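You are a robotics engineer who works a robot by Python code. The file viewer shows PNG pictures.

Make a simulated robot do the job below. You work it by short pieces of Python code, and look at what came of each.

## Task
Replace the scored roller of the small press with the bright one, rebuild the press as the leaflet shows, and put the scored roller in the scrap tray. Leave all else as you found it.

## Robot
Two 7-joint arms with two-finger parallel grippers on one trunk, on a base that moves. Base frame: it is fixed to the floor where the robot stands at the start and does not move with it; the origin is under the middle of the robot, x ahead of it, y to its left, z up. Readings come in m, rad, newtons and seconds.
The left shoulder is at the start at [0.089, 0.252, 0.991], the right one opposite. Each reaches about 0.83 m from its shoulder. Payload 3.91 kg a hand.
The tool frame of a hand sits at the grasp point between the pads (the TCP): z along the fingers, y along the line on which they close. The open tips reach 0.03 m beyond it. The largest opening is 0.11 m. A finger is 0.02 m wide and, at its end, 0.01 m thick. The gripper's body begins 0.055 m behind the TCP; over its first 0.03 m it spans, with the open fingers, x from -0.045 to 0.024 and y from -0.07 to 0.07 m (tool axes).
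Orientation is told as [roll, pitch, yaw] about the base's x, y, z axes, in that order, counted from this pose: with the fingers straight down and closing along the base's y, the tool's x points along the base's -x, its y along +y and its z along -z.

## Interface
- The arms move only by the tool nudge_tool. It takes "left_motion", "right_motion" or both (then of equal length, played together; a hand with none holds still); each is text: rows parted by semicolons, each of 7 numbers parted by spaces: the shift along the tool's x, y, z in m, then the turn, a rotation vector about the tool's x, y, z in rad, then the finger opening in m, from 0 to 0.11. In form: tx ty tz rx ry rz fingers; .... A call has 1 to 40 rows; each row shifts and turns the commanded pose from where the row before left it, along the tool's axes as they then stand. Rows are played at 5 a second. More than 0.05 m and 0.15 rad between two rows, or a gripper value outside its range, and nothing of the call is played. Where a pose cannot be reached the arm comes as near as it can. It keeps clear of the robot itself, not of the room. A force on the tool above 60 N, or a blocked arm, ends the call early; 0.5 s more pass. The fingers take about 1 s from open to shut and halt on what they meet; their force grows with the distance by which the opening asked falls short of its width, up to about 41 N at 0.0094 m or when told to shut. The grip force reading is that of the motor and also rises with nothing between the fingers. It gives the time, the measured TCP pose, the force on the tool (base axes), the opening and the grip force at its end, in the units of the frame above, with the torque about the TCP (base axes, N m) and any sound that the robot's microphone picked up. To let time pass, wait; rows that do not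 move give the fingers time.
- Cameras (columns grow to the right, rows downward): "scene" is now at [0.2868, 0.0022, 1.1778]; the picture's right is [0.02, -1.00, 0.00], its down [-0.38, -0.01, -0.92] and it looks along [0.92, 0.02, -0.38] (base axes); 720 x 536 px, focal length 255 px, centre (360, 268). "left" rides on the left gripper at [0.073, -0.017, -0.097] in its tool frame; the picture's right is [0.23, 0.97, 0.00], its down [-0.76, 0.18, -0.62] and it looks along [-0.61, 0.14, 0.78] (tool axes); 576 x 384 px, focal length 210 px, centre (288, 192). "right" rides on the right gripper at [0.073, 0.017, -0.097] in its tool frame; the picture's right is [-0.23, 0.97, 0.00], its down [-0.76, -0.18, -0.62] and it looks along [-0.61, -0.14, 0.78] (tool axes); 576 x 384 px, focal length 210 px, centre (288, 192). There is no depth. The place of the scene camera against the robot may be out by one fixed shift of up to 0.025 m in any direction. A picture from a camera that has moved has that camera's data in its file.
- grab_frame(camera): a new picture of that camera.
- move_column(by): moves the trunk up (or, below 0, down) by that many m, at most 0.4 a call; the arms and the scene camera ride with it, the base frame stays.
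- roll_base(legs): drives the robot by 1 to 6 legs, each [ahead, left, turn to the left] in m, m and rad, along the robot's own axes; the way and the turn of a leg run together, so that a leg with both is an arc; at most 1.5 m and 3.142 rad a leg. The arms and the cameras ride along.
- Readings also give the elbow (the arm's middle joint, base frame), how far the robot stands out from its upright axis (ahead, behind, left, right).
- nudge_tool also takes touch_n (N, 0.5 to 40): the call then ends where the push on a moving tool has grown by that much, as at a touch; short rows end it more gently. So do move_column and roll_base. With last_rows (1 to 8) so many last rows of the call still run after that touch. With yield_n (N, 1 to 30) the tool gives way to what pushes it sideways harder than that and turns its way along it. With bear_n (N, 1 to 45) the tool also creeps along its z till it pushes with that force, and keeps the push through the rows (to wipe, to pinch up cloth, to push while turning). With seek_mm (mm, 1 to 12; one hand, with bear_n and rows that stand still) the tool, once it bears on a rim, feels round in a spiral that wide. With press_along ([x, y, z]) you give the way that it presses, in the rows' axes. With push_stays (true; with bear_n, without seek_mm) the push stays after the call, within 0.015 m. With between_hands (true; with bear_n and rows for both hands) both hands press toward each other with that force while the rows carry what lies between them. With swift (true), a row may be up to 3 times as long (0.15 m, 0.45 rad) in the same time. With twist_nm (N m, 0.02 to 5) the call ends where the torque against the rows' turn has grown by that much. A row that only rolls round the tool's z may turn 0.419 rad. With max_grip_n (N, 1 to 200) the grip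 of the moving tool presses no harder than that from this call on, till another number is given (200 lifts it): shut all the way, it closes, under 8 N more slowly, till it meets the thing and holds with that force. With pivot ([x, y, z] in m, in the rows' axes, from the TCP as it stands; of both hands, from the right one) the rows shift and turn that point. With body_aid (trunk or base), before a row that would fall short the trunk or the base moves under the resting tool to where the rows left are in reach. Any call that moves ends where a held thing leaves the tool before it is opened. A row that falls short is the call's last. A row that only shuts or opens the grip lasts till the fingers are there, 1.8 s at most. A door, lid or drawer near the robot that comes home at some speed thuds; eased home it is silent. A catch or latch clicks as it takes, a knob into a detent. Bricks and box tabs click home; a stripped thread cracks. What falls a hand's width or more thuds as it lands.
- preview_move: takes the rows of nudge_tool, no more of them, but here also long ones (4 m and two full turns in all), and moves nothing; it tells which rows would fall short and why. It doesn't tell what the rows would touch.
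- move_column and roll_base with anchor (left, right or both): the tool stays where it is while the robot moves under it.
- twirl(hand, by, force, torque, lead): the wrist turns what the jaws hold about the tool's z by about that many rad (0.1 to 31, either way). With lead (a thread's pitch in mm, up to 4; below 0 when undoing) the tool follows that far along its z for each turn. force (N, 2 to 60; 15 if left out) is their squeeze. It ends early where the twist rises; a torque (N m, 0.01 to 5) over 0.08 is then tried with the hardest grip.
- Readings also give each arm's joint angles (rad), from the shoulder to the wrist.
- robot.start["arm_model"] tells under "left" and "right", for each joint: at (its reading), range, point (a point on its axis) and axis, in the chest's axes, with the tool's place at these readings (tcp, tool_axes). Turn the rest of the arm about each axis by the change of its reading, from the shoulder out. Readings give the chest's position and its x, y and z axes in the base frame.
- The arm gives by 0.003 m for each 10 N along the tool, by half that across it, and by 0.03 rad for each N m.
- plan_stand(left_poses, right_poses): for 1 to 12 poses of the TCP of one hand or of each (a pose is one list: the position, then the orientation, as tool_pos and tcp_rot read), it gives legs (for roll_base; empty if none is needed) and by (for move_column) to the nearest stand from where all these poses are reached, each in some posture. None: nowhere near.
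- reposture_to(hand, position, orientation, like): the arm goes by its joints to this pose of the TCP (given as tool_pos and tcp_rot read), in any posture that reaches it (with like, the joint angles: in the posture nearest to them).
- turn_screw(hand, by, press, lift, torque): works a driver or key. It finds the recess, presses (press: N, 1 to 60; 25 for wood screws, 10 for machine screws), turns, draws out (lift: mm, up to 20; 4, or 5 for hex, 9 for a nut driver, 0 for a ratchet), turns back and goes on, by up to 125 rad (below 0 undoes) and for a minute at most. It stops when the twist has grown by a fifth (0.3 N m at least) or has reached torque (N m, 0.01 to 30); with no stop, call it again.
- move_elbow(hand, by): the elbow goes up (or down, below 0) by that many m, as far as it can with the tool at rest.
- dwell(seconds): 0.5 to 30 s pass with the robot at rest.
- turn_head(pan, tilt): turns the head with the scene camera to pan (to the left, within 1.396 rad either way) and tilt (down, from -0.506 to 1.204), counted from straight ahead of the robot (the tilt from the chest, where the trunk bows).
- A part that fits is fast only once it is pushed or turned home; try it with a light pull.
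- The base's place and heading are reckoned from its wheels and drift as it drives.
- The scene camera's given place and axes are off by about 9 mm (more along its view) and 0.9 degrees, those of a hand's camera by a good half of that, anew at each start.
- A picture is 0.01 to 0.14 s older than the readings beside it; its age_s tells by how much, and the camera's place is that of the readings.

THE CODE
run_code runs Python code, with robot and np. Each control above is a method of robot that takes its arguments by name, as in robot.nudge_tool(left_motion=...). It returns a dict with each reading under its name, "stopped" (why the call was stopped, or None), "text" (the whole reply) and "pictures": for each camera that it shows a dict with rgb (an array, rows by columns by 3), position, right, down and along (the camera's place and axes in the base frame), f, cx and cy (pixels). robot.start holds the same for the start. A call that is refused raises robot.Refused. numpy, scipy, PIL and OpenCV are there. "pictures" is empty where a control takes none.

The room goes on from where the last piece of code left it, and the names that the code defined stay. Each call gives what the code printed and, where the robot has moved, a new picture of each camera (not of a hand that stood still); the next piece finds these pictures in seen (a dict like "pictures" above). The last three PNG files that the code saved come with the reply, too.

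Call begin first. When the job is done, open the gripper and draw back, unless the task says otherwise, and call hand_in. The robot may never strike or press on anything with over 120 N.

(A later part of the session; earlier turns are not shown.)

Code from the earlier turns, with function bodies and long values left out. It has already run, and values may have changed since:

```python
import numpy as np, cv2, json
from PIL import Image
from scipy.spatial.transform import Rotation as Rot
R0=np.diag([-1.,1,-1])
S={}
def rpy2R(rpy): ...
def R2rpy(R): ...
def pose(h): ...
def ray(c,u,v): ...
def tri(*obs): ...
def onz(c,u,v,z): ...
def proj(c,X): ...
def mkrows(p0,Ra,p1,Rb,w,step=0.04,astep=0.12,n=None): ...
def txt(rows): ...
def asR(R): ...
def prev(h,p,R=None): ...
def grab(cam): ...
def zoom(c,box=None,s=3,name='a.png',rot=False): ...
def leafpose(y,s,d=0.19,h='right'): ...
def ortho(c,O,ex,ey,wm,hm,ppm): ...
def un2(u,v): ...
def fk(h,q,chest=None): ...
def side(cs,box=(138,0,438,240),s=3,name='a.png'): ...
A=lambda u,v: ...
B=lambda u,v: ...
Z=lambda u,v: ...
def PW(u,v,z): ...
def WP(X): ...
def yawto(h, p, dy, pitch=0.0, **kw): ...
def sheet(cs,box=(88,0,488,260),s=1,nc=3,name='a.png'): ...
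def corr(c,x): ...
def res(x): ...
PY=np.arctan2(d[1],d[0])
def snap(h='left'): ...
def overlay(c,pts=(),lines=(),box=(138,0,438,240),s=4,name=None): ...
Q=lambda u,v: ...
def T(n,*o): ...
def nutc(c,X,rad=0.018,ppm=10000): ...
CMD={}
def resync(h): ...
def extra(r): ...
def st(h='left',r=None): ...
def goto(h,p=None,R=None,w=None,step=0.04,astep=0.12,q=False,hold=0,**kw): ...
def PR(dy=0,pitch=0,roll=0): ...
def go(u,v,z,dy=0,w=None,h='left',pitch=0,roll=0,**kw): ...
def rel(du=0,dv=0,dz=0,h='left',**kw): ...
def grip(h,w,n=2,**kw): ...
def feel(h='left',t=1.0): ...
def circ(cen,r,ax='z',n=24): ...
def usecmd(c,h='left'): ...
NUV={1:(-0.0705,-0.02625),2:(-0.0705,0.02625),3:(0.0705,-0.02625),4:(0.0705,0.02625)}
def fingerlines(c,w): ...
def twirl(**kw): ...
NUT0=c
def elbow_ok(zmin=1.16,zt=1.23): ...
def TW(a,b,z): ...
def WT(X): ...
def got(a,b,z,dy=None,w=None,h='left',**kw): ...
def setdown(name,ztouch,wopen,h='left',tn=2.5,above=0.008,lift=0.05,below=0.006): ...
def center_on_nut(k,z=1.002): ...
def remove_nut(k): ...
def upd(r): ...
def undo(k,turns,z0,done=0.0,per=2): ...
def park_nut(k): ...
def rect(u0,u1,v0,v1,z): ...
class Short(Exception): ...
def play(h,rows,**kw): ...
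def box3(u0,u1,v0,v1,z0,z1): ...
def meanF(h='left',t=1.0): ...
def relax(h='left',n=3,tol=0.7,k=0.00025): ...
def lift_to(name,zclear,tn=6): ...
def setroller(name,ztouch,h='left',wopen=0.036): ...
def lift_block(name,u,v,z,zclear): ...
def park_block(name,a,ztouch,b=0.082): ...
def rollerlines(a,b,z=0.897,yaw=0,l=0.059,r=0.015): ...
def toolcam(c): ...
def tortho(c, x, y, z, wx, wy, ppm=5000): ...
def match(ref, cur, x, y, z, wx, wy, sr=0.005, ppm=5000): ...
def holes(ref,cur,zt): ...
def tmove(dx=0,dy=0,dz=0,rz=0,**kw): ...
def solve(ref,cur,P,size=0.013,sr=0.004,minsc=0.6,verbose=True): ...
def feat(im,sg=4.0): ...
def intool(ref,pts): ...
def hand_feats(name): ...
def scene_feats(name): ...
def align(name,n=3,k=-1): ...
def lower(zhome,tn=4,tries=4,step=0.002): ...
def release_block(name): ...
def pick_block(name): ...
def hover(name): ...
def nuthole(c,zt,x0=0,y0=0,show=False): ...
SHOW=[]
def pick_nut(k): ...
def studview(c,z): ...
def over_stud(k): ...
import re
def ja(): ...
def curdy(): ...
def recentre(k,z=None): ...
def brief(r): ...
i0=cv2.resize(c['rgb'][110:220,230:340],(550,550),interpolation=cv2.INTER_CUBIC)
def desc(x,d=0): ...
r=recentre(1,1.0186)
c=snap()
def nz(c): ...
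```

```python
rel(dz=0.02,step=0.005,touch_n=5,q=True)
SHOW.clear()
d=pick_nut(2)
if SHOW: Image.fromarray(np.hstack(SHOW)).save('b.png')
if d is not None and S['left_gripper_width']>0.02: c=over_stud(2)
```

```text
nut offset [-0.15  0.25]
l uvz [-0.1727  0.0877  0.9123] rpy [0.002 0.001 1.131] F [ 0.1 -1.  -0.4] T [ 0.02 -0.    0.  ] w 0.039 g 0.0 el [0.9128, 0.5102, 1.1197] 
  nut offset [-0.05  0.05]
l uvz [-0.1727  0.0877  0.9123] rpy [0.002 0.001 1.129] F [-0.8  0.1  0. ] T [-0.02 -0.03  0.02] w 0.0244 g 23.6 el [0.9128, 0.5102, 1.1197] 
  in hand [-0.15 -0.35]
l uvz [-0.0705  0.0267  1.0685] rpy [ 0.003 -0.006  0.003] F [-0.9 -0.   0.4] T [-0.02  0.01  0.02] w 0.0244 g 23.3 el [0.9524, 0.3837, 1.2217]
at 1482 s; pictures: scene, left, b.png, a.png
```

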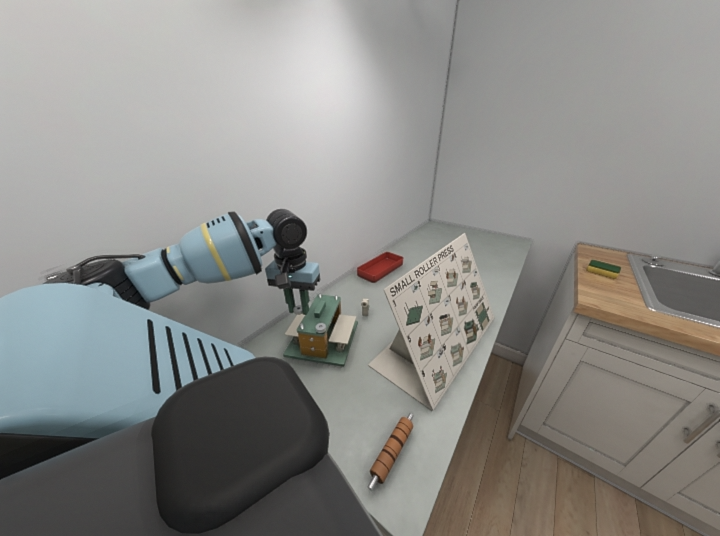

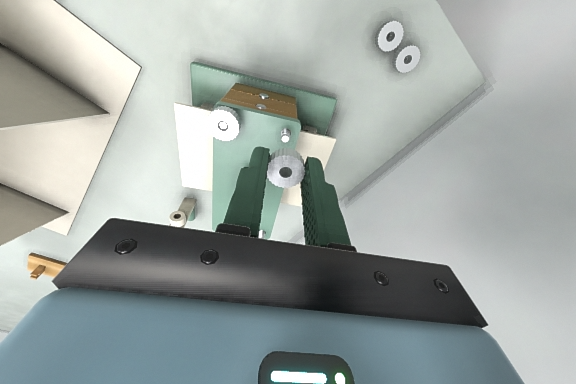

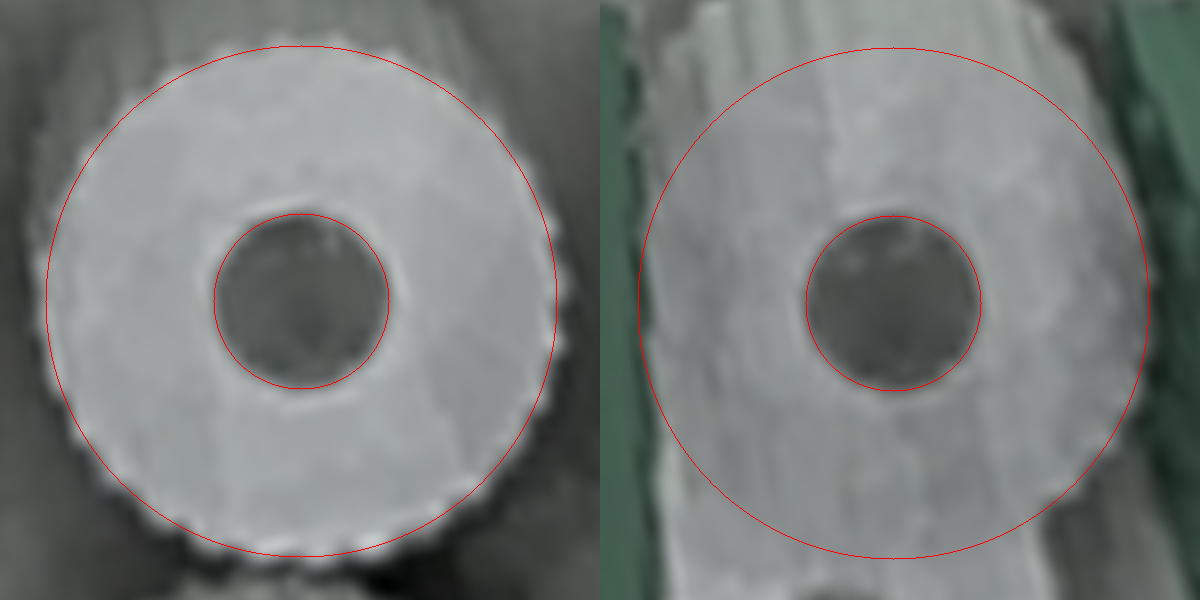

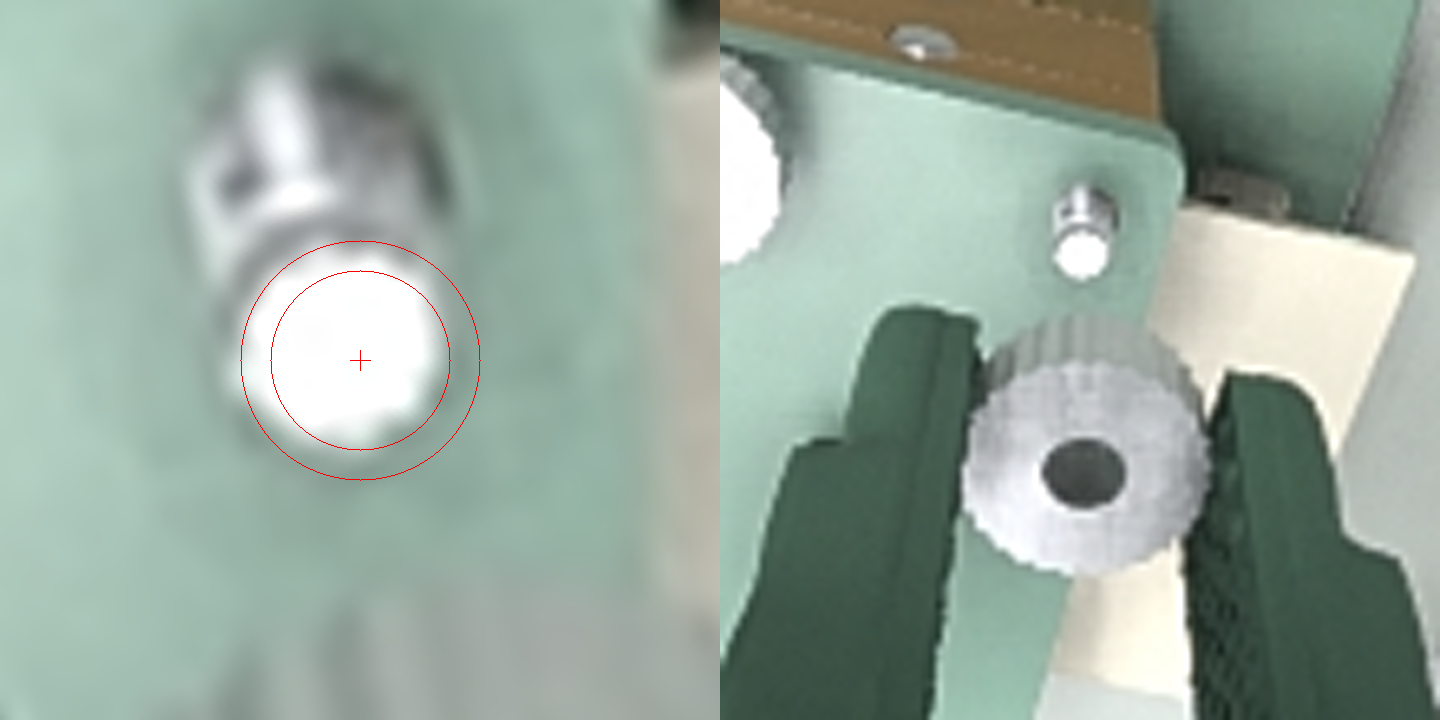

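```python
def nut_down(dx,dy):
    p,R=CMD['left'];p=p+R@[dx,dy,0]
    goto('left',[p[0],p[1],1.034],R,step=0.004,touch_n=3,hold=2)
    r=rel(dz=1.0195-CMD['left'][0][2],step=0.001,touch_n=3)
    feel()
    c=snap();Image.fromarray(nz(c)).save('a.png');return r
r=nut_down(0.0006,-0.0005)
```

```text
l uvz [-0.0695  0.027   1.0344] rpy [ 0.001 -0.006  0.003] F [0.1 0.5 0.1] T [0.01 0.   0.02] w 0.0244 g 23.8 el [0.9517, 0.3844, 1.2107] 
l uvz [-0.0702  0.0246  1.0265] rpy [0.    0.003 0.001] F [ 0.2  0.1 -0.1] T [-0.01 -0.    0.  ] w 0.0244 g 22.9 el [0.9516, 0.3838, 1.2115] stopped in row 11 (left hand): the force on the tool changed by as much as was asked; the commanded pose now lies on the row's line, as far along as the tool got
l uvz [-0.0703  0.0245  1.0267] rpy [0.    0.003 0.001] F [-0.   0.4 -0.5] T [ 0.02 -0.02  0.01] w 0.0244 g 23.2 el [0.9516, 0.3838, 1.2115]
at 1488 s; pictures: scene, left, a.png
```

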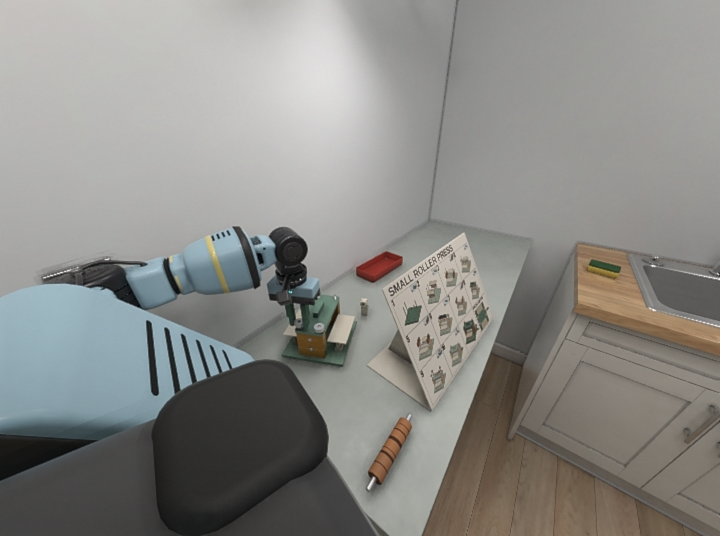

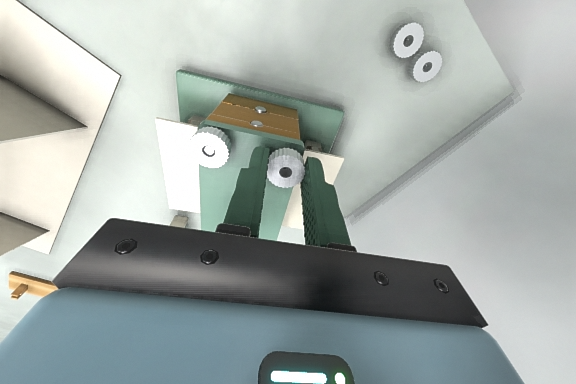

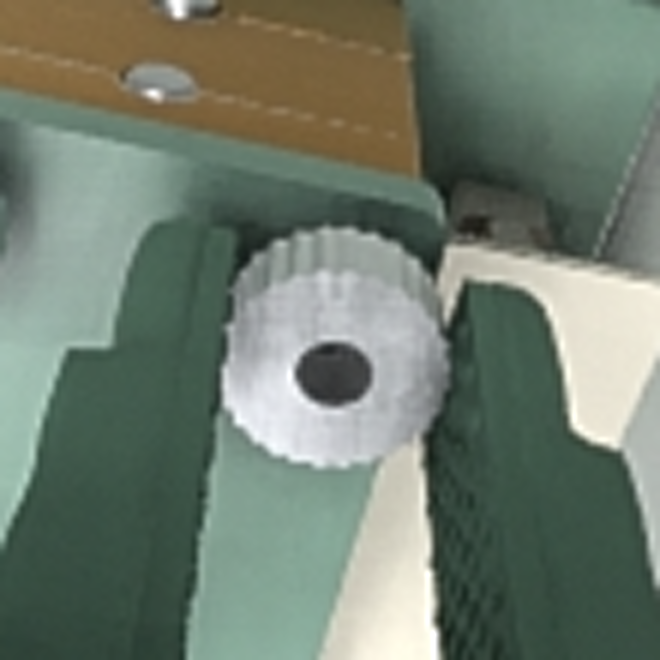

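```python
for i in range(3):
    r=rel(dz=-0.001,hold=2,q=True);F=feel()
    if np.linalg.norm(F)>2.5: break
```

```text
l uvz [-0.0696  0.026   1.0262] rpy [0.    0.003 0.001] F [-0.6  0.5  0. ] T [-0.03 -0.01  0.04] w 0.0244 g 23.5 el [0.9516, 0.3838, 1.2115] 
l uvz [-0.0693  0.0264  1.0237] rpy [0.    0.001 0.001] F [ 2.  -1.  -0.8] T [-0.04 -0.03  0.01] w 0.0244 g 23.0 el [0.9519, 0.3864, 1.2095] 
l uvz [-0.0703  0.0256  1.0243] rpy [0.002 0.    0.003] F [ 2.4 -1.3 -0.5] T [-0.01 -0.1   0.03] w 0.0244 g 23.4 el [0.9519, 0.3864, 1.2095]
at 1494 s; pictures: scene, left
```

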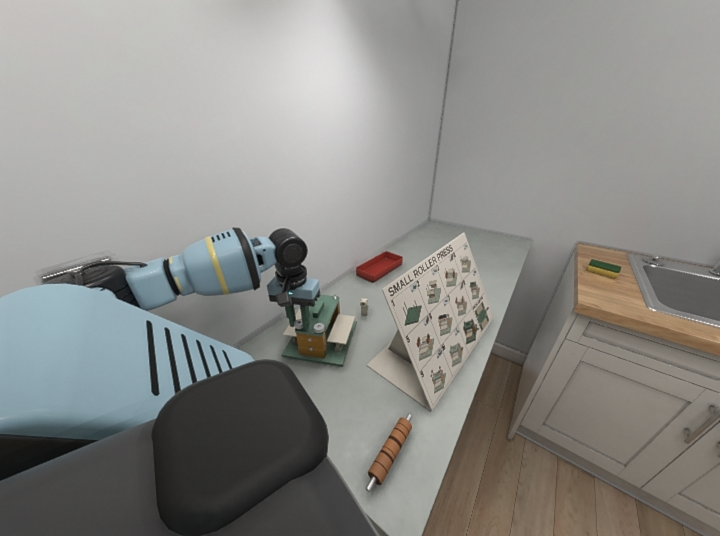

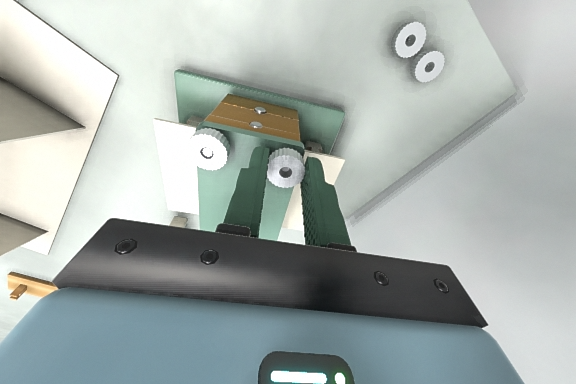

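```python
relax(n=2,tol=1.0)
for i in range(3):
    r=rel(dz=1.0185-CMD['left'][0][2],step=0.001,touch_n=4)
    F=feel()
    if CMD['left'][0][2]<1.0228: break
    relax(n=2,tol=1.0)
c=snap();Image.fromarray(nz(c)).save('a.png')
```

```text
F [ 3.3 -1.3  0.4]
  F [ 0.7 -0.2 -0.5]
l uvz [-0.0703  0.0253  1.0229] rpy [0.001 0.003 0.003] F [-0.5  1.  -0.4] T [0.01 0.01 0.01] w 0.0244 g 23.3 el [0.952, 0.3867, 1.2079] stopped in row 3 (left hand): the force on the tool changed by as much as was asked; the commanded pose now lies on the row's line, as far along as the tool got
l uvz [-0.0703  0.0253  1.0229] rpy [0.001 0.003 0.003] F [1.3 0.5 0.4] T [0.03 0.01 0.  ] w 0.0244 g 22.9 el [0.952, 0.3867, 1.2079] 
  F [-0.8  1.2  0. ]
  F [-0.   0.6 -0.7]
l uvz [-0.0703  0.0253  1.0229] rpy [0.001 0.003 0.003] F [0.9 0.5 0.4] T [ 0.   -0.04  0.  ] w 0.0244 g 23.3 el [0.952, 0.3867, 1.2079] stopped in row 4 (left hand): the force on the tool changed by as much as was asked; the commanded pose now lies on the row's line, as far along as the tool got
l uvz [-0.0703  0.0253  1.0229] rpy [0.001 0.003 0.003] F [-0.4  0.8  0.5] T [-0.03 -0.02  0.02] w 0.0244 g 23.0 el [0.952, 0.3867, 1.2079] 
  F [-0.2  0.3 -0.4]
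l uvz [-0.0703  0.0253  1.0229] rpy [0.001 0.003 0.003] F [ 0.4 -0.6 -0.3] T [ 0.01 -0.03  0.  ] w 0.0244 g 23.4 el [0.952, 0.3867, 1.2079] stopped in row 3 (left hand): the force on the tool changed by as much as was asked; the commanded pose now lies on the row's line, as far along as the tool got
l uvz [-0.0703  0.0253  1.0229] rpy [0.001 0.003 0.003] F [ 0.1 -1.1  0.1] T [-0.02 -0.03 -0.02] w 0.0244 g 22.9 el [0.952, 0.3867, 1.2079] 
  F [ 0.7  0.2 -0.3]
at 1508 s; pictures: scene, a.png
```

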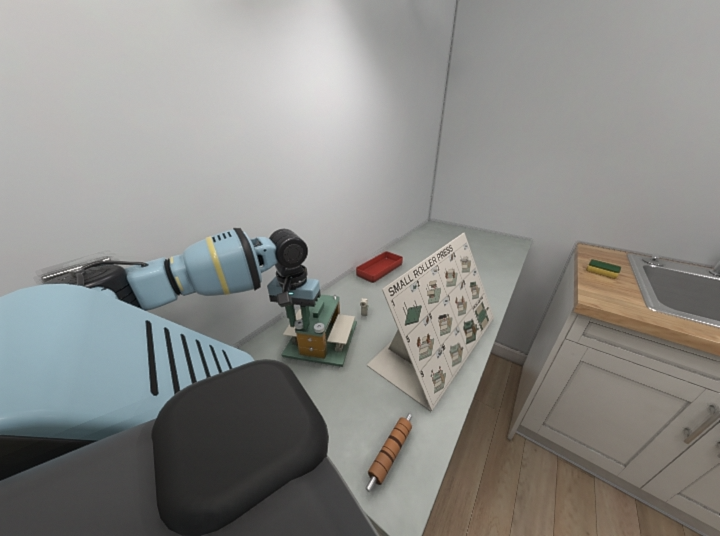

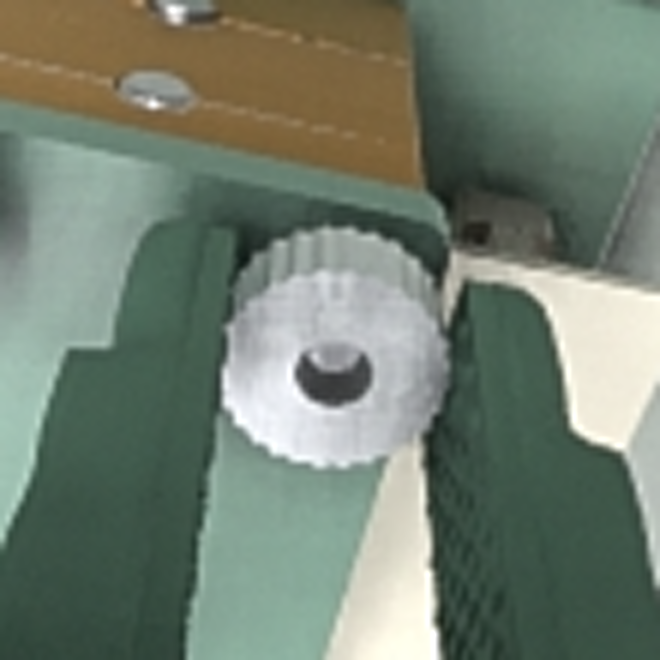

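```python
def screw(k,plan=(6.3,12.6,9.4)):
    ims=[];tot=0
    for n,by in enumerate(plan):
        r=twirl(by=by,force=15,lead=1.25,torque=0.2);tot+=float(re.findall(r'fingers rolled: (\S+)',r['text'])[0])
        r2=recentre(k)
        c=snap();ims.append(cv2.resize(c['rgb'][130:210,246:326],(480,480),interpolation=cv2.INTER_CUBIC));d=nuthole(c,0.0165);print('  off',d*1000,'total',tot)
        if r['stopped'] or r2['stopped']: break
    Image.fromarray(np.hstack(ims)).save('a.png');return r
NUV[2]=(-0.0701,0.0258)
rel(dz=-0.0007,hold=2)
r=screw(2)
```

```text
l uvz [-0.0703  0.0253  1.0229] rpy [0.001 0.003 0.003] F [-1.4  0.1  0. ] T [ 0.    0.02 -0.05] w 0.0244 g 23.5 el [0.952, 0.3867, 1.2079] 
l uvz [-0.0709  0.0265  1.0214] rpy [ 0.005 -0.002  3.123] F [-0.3  0.3 -0.4] T [ 0.   -0.01  0.01] w 0.0388 g 0.0 el [0.9445, 0.384, 1.1682] fingers rolled: 6.301 | strokes: 3
l uvz [-0.071   0.0269  1.0205] rpy [ 0.003 -0.006  0.003] F [-1.   1.3  0. ] T [ 0.02 -0.03  0.01] w 0.0388 g 0.0 el [0.9406, 0.3816, 1.1564] 
  off [-0.45 -0.45] total 6.301
l uvz [-0.0708  0.025   1.0198] rpy [0.003 0.014 3.101] F [-1.4  0.2 -0.6] T [-0.01 -0.01  0.02] w 0.0388 g 0.1 el [0.9365, 0.3847, 1.1506] fingers rolled: 12.601 | strokes: 5
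l uvz [-0.0692  0.0255  1.0192] rpy [-0.     0.001  0.003] F [-0.4 -0.6  1. ] T [0.03 0.01 0.02] w 0.0388 g 0.1 el [0.9388, 0.3843, 1.1557] 
  off [ 0.45 -0.75] total 18.902
!!STOP the twist at the wrist rose to the torque asked for
l uvz [-0.0696  0.0253  1.0189] rpy [-0.001  0.002  0.478] F [0.6 0.  0.7] T [-0.04 -0.01  0.  ] w 0.0388 g 0.1 el [0.9322, 0.3811, 1.1395] fingers rolled: 0.489 | strokes: 2 | stopped: the twist at the wrist rose to the torque asked for
l uvz [-0.0696  0.0254  1.0194] rpy [-0.001  0.003  0.001] F [-0.4 -0.5 -0.1] T [ 0.02 -0.01 -0.01] w 0.0388 g 0.1 el [0.9395, 0.3837, 1.1553] 
  off [ 0.15 -0.65] total 19.391000000000002
at 1594 s; pictures: scene, left, a.png
```

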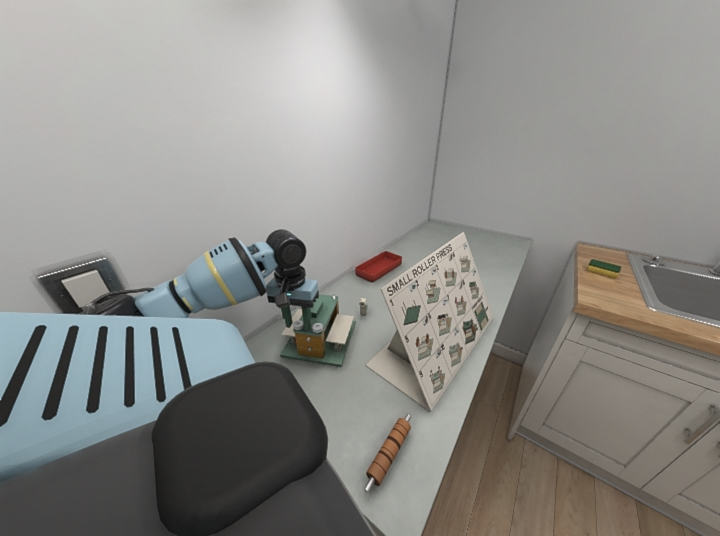

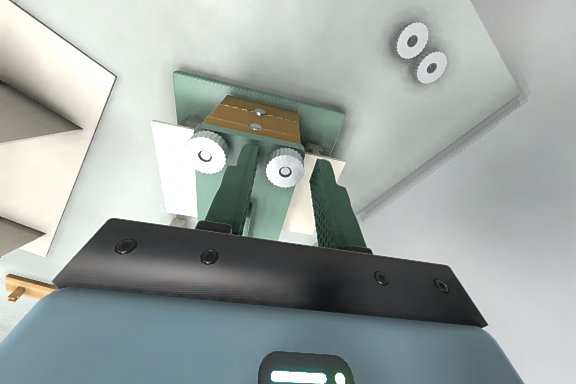

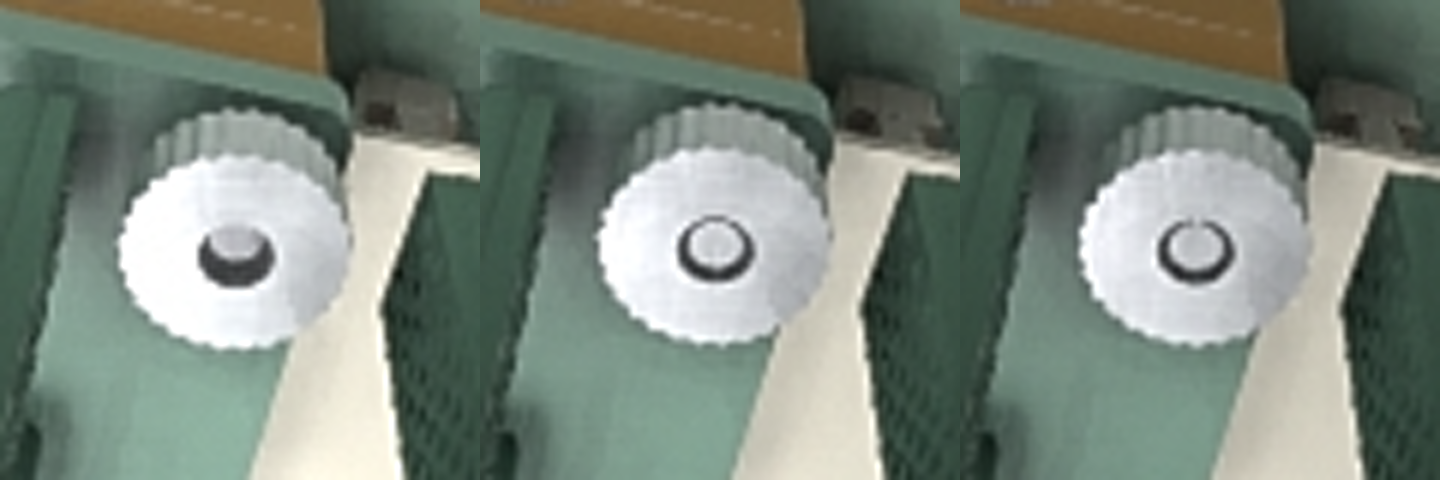

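```python
rel(dz=0.02,step=0.005,touch_n=5,q=True)
SHOW.clear()
d=pick_nut(4)
if SHOW: Image.fromarray(np.hstack(SHOW)).save('b.png')
if d is not None and S['left_gripper_width']>0.02: c=over_stud(4)
```

```text
nut offset [-1.15 -0.55]
l uvz [-0.1588  0.1177  0.9126] rpy [-0.003 -0.004  1.13 ] F [-0.3  0.9 -0.3] T [0.01 0.03 0.  ] w 0.0388 g 0.1 el [0.9047, 0.5107, 1.1077] 
  nut offset [-0.55  0.75]
l uvz [-0.1589  0.1177  0.9125] rpy [-0.003 -0.004  1.13 ] F [0.4 0.3 0.2] T [-0.01 -0.   -0.04] w 0.0242 g 24.2 el [0.9047, 0.5107, 1.1077] 
  in hand [-0.85 -0.25]
l uvz [0.0714 0.0243 1.0673] rpy [ 0.002 -0.004 -0.001] F [-0.  -0.4 -1.2] T [ 0.01  0.01 -0.02] w 0.0242 g 24.4 el [0.918, 0.2618, 1.2866]
at 1614 s; pictures: scene, left, b.png, a.png
```

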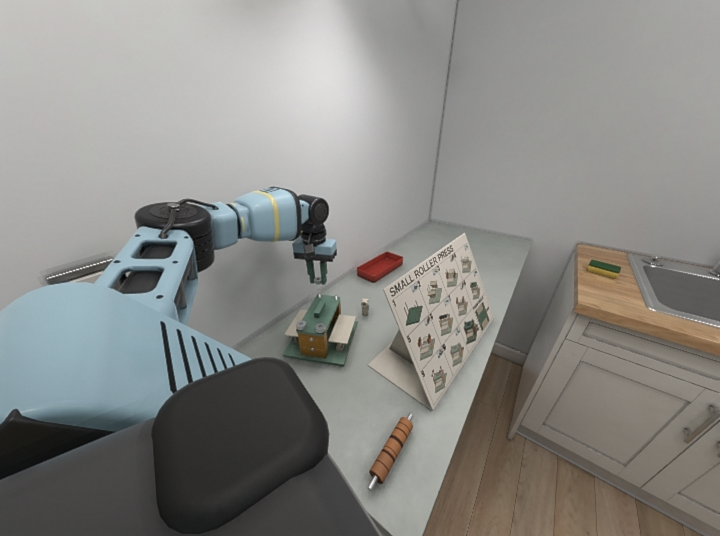

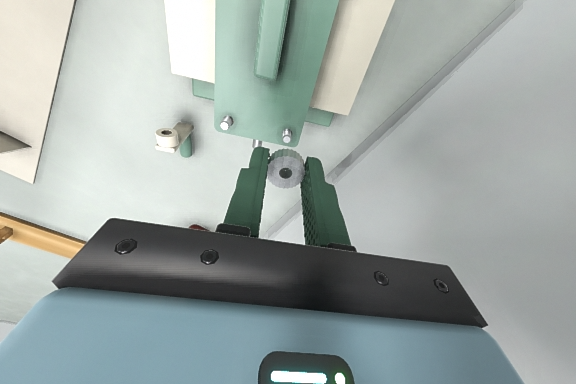

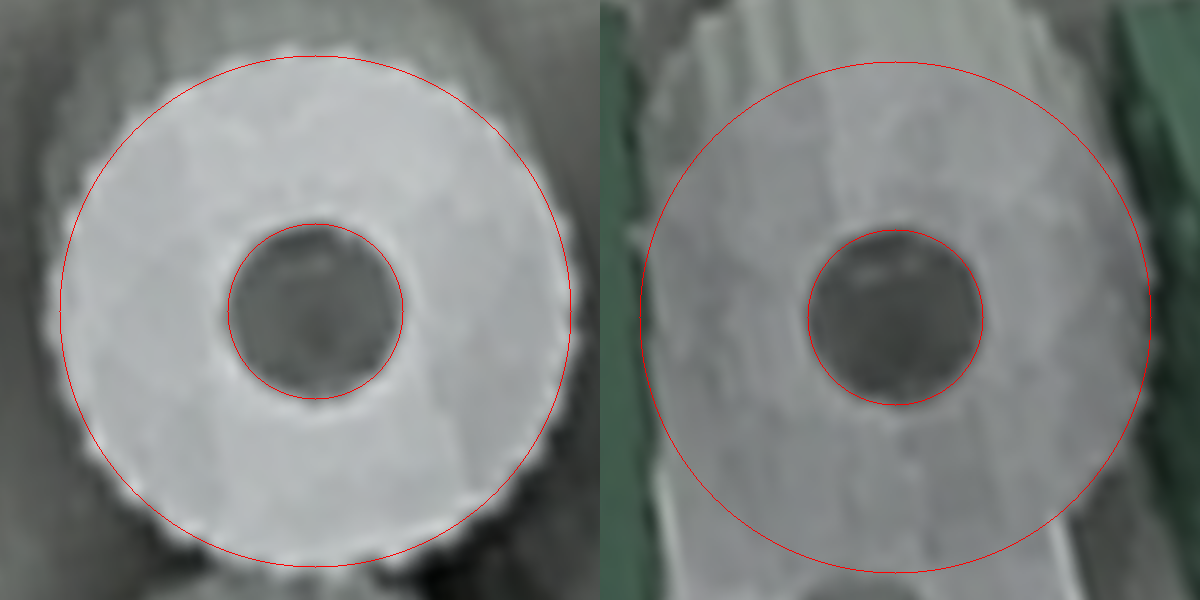

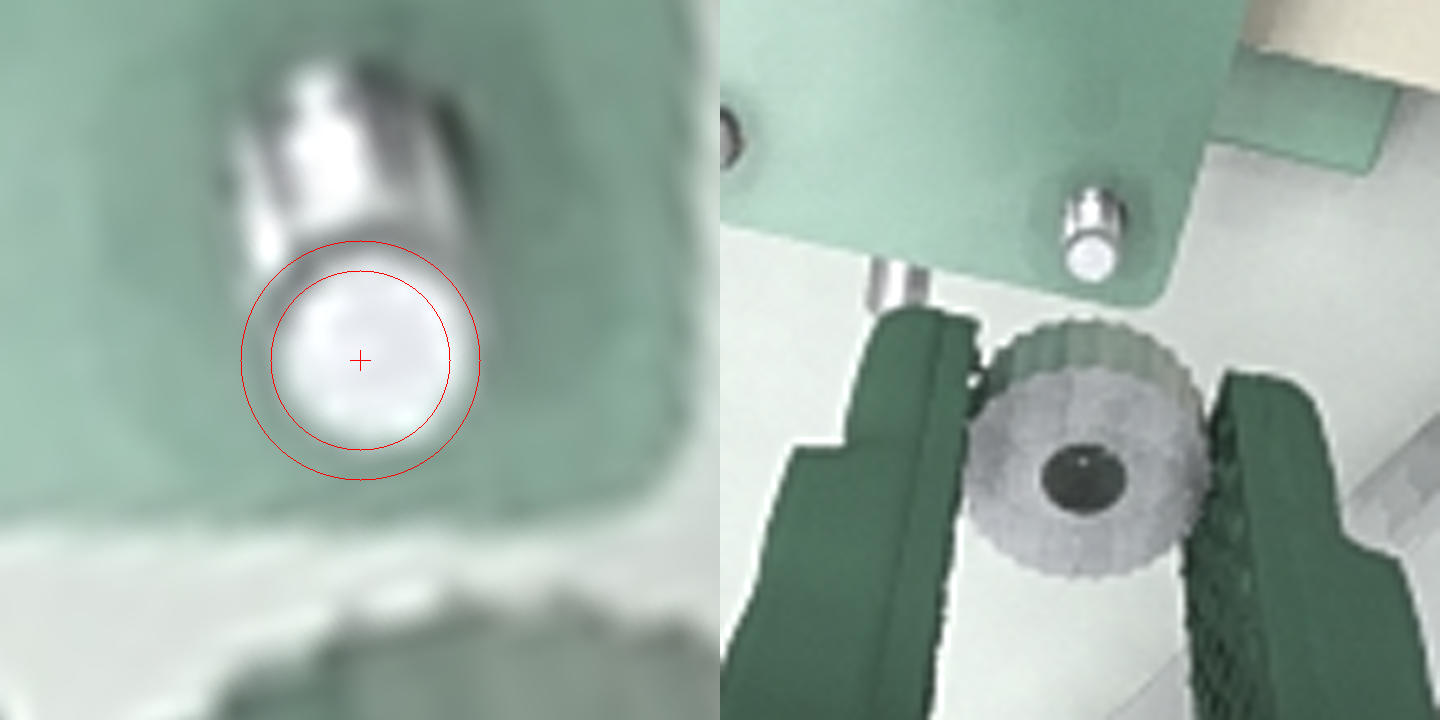

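```python
def nut_down(dx,dy):
    p,R=CMD['left'];p=p+R@[dx,dy,0]
    r=goto('left',[p[0],p[1],1.036],R,step=0.004,touch_n=3,hold=2)
    zs=[]
    for i in range(5):
        r=rel(dz=1.0185-CMD['left'][0][2],step=0.001,touch_n=4)
        z=CMD['left'][0][2];zs.append(z)
        if z<1.0228 or (len(zs)>1 and abs(zs[-1]-zs[-2])<0.0004): break
        relax(n=2,tol=1.0)
    feel()
    c=snap();Image.fromarray(nz(c)).save('a.png');return r
r=nut_down(0.0004,0.0003)
```

```text
l uvz [0.07   0.0248 1.0359] rpy [ 0.001 -0.001  0.001] F [ 0.2 -0.2 -0.3] T [ 0.02 -0.03 -0.03] w 0.0242 g 23.9 el [0.9149, 0.2606, 1.2898] 
l uvz [0.0714 0.0262 1.0213] rpy [ 0.002 -0.001  0.001] F [ 0.8  0.4 -0.1] T [ 0.04 -0.03  0.  ] w 0.0242 g 23.7 el [0.9121, 0.2538, 1.2896] stopped in row 14 (left hand): the force on the tool changed by as much as was asked; the commanded pose now lies on the row's line, as far along as the tool got
l uvz [0.0713 0.0262 1.0213] rpy [ 0.002 -0.003  0.001] F [2.3 0.4 0.7] T [ 0.09 -0.05  0.02] w 0.0242 g 23.5 el [0.9115, 0.256, 1.2889]
at 1621 s; pictures: scene, left, a.png
```

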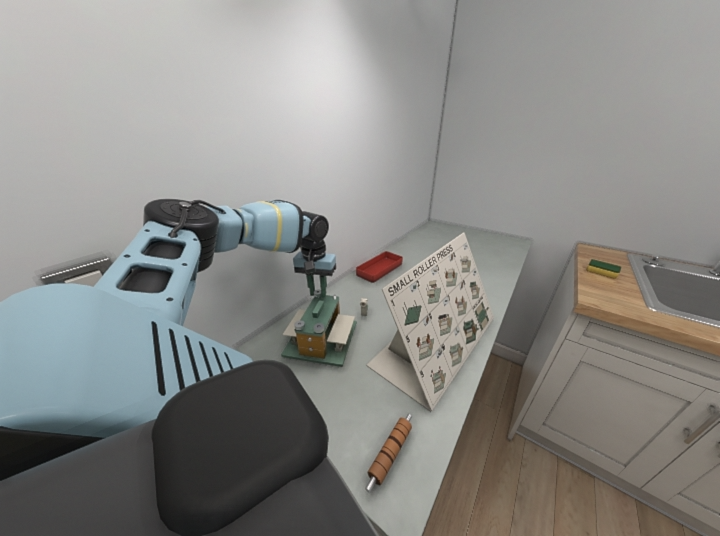

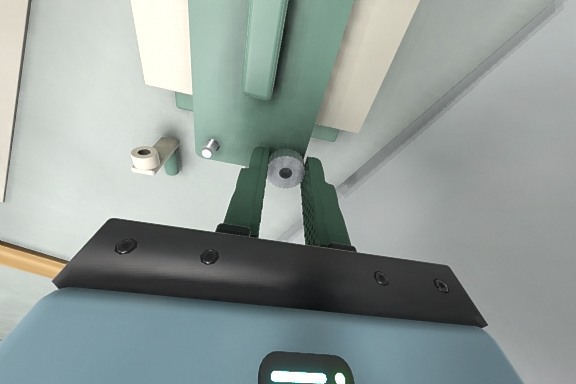

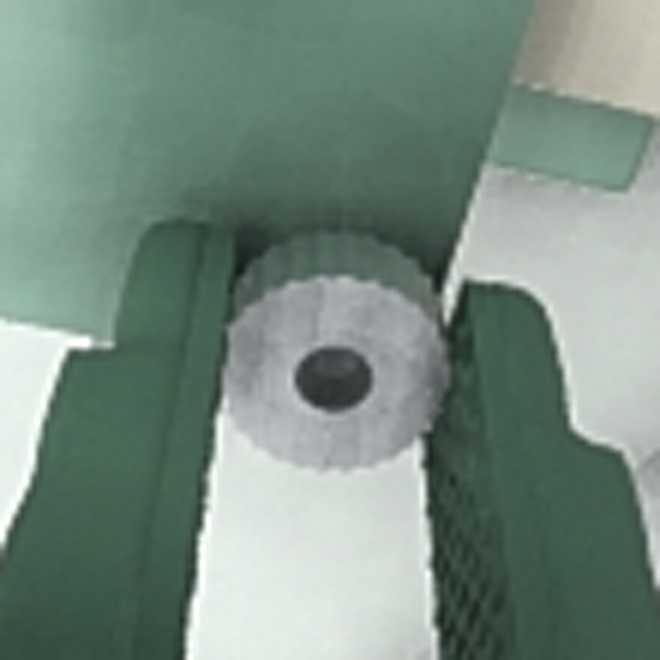

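```python
print(ja())
relax(n=1,tol=1.0)
NUV[4]=(0.0708,0.0258)
r=screw(4)
```

```text
[-0.846  1.84   0.646  1.154  1.861 -1.29   0.452]
  F [2.7 0.5 0.3]
l uvz [0.0705 0.0264 1.0203] rpy [ 0.004 -0.003 -3.138] F [ 0.8 -0.5 -0.5] T [0.02 0.05 0.03] w 0.0388 g 0.0 el [0.915, 0.2546, 1.2905] fingers rolled: 6.283 | strokes: 3
l uvz [0.0713 0.024  1.0206] rpy [ 0.003  0.004 -0.002] F [-0.2 -0.3 -0.6] T [0.02 0.01 0.03] w 0.0388 g 0.1 el [0.9011, 0.2428, 1.3113] 
  off [-0.75  0.15] total 6.283
l uvz [0.0684 0.0271 1.0171] rpy [ 0.005  0.003 -0.032] F [0.9 0.3 0. ] T [ 0.02 -0.05  0.01] w 0.0388 g 0.2 el [0.8991, 0.2412, 1.3145] fingers rolled: 12.601 | strokes: 6
l uvz [0.0722 0.024  1.0173] rpy [-0.004  0.004 -0.   ] F [-0.4 -0.2  0.1] T [-0.05 -0.02  0.05] w 0.0388 g 0.0 el [0.8977, 0.2393, 1.3149] 
  off [0.55 1.35] total 18.884
!!STOP the twist at the wrist rose to the torque asked for
l uvz [0.0723 0.0255 1.0165] rpy [-0.001 -0.001 -0.415] F [-0.3  0.2 -0.1] T [ 0.01 -0.01  0.  ] w 0.0388 g 0.0 el [0.9042, 0.2417, 1.3092] fingers rolled: 0.297 | strokes: 2 | stopped: the twist at the wrist rose to the torque asked for
l uvz [0.0704 0.0252 1.0171] rpy [-0.004  0.001  0.002] F [0.1 0.2 0.3] T [ 0.03 -0.02  0.  ] w 0.0388 g 0.1 el [0.9048, 0.2438, 1.3133] 
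  off [-1.85 -0.55] total 19.181
at 1709 s; pictures: scene, left, a.png
```

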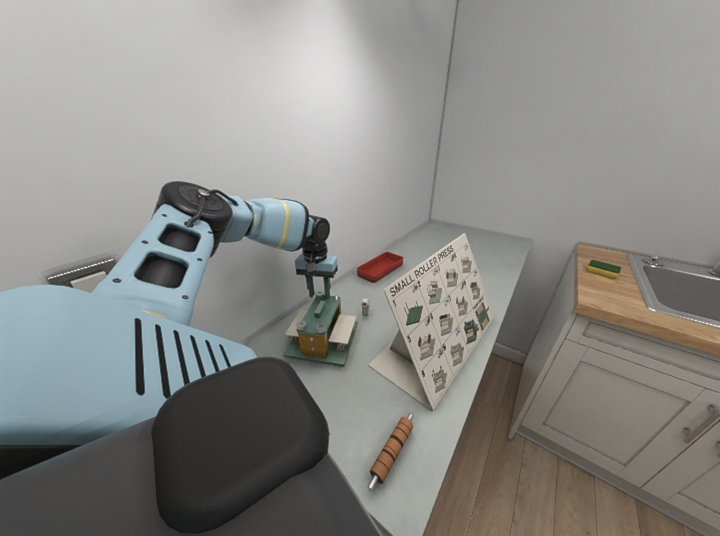

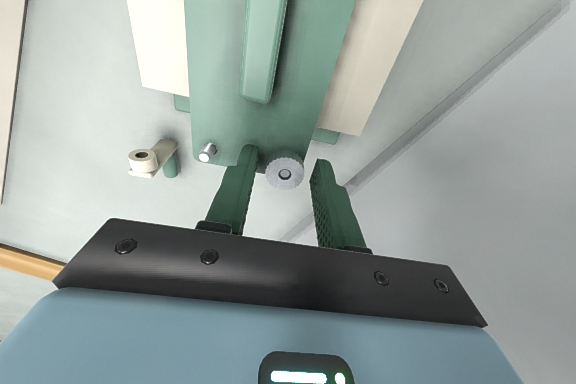

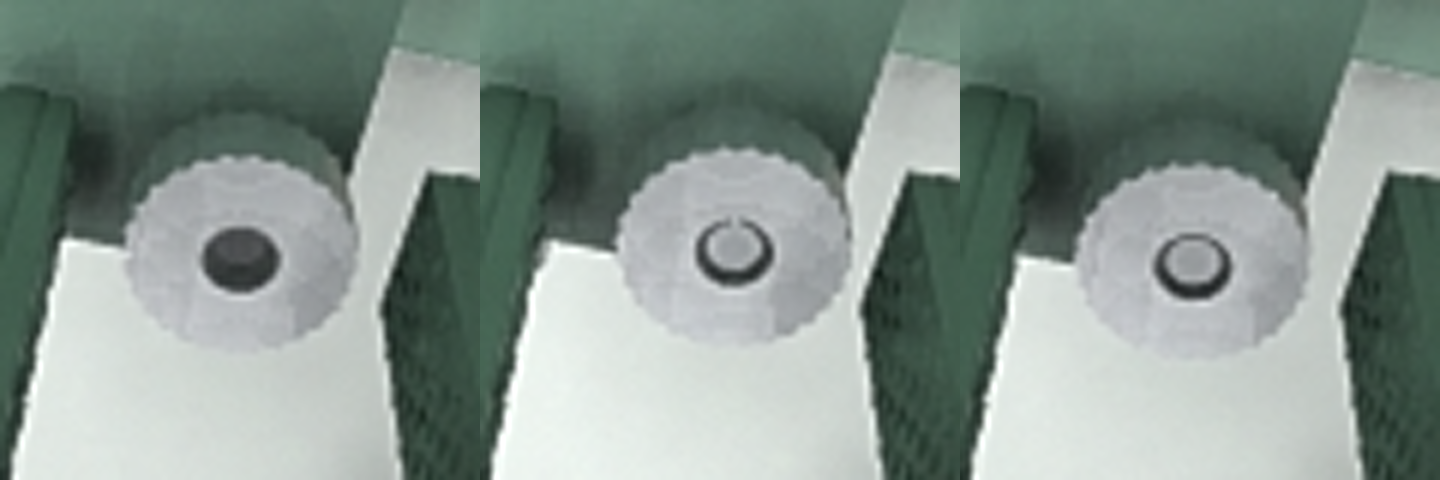

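```python
rel(dz=0.02,step=0.005,touch_n=5,q=True)
SHOW.clear()
d=pick_nut(3)
if SHOW: Image.fromarray(np.hstack(SHOW)).save('b.png')
if d is not None and S['left_gripper_width']>0.02: c=over_stud(3)
```

```text
nut offset [-0.85 -0.65]
l uvz [-0.1444  0.1496  0.9127] rpy [-0.    -0.004  1.131] F [ 0.1  1.  -0.5] T [0.04 0.03 0.  ] w 0.0388 g 0.0 el [0.9113, 0.5112, 1.1187] 
  nut offset [ 0.35 -1.25]
  nut offset [-0.75  0.75]
l uvz [-0.1434  0.1473  0.9124] rpy [-0.    -0.004  1.131] F [ 0.8 -0.1 -0.2] T [-0.02 -0.03  0.03] w 0.0246 g 24.4 el [0.9131, 0.5113, 1.1173] 
  in hand [-0.75 -0.25]
l uvz [ 0.0688 -0.0262  1.068 ] rpy [-0.003  0.001  0.003] F [-0.1 -0.1 -0.5] T [-0.02  0.01 -0.02] w 0.0246 g 24.0 el [0.9043, 0.2404, 1.3041]
at 1731 s; pictures: scene, left, b.png, a.png
```

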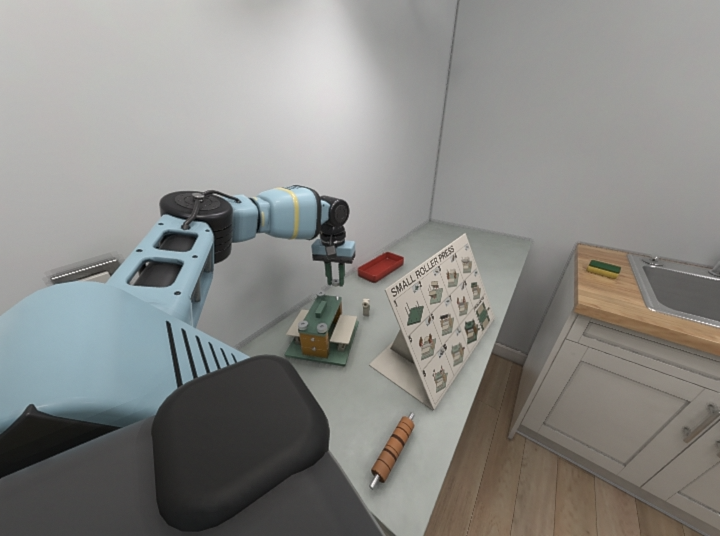

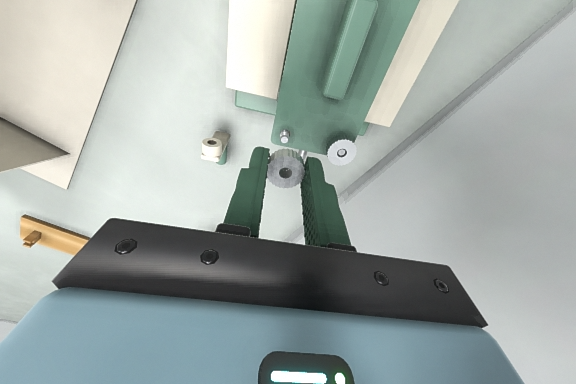

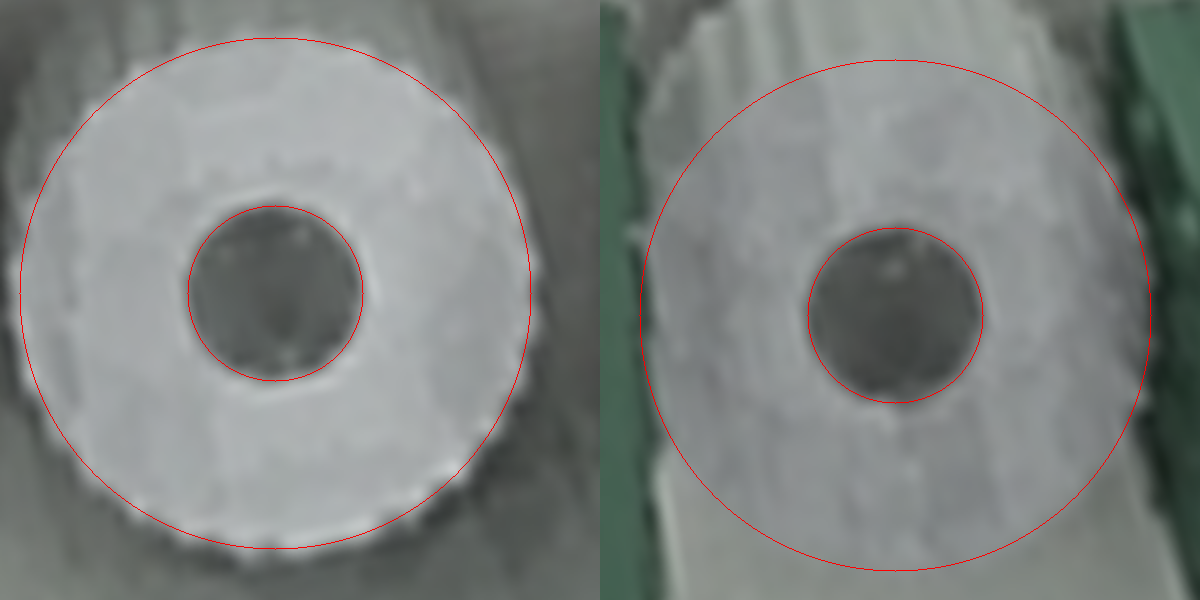

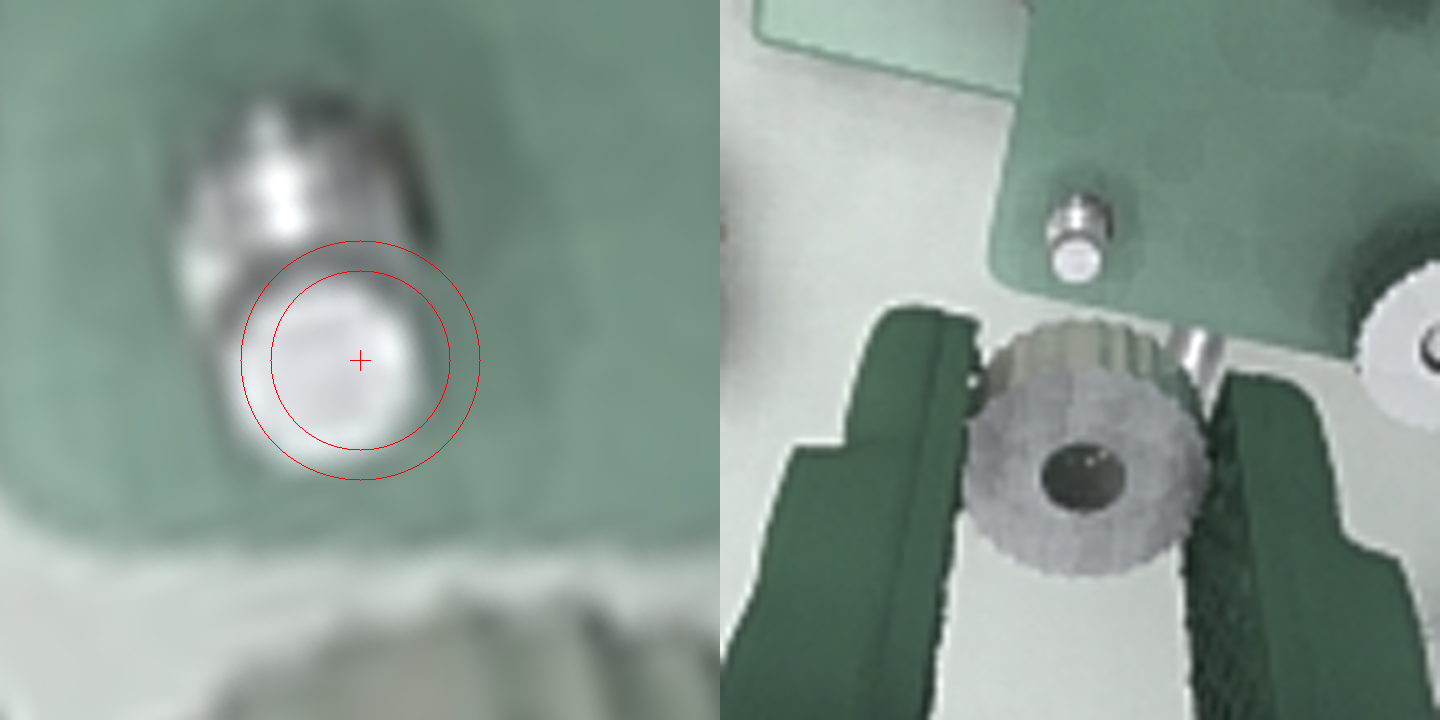

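```python
r=nut_down(-0.0006,-0.0012)
```

```text
l uvz [ 0.0707 -0.0276  1.0363] rpy [-0.003  0.001  0.003] F [ 0.5  0.4 -0.1] T [0. 0. 0.] w 0.0246 g 24.1 el [0.894, 0.2337, 1.2994] 
l uvz [ 0.0702 -0.027   1.0231] rpy [-0.001  0.001  0.003] F [-1.9  1.3  0.4] T [0.04 0.07 0.03] w 0.0246 g 24.3 el [0.8947, 0.2285, 1.2986] stopped in row 15 (left hand): the force on the tool changed by as much as was asked; the commanded pose now lies on the row's line, as far along as the tool got
  F [-3.4  2.8  0.6]
  F [ 0.6  0.3 -0.7]
l uvz [ 0.0702 -0.027   1.0231] rpy [-0.001  0.001  0.003] F [0.1 0.6 0.4] T [ 0.02 -0.    0.03] w 0.0246 g 24.0 el [0.8958, 0.229, 1.3] stopped in row 4 (left hand): the force on the tool changed by as much as was asked; the commanded pose now lies on the row's line, as far along as the tool got
l uvz [ 0.0702 -0.027   1.0231] rpy [-0.001  0.001  0.003] F [0.2 0.1 0.1] T [0.03 0.05 0.02] w 0.0246 g 23.5 el [0.8958, 0.229, 1.3]
at 1742 s; pictures: scene, left, a.png
```

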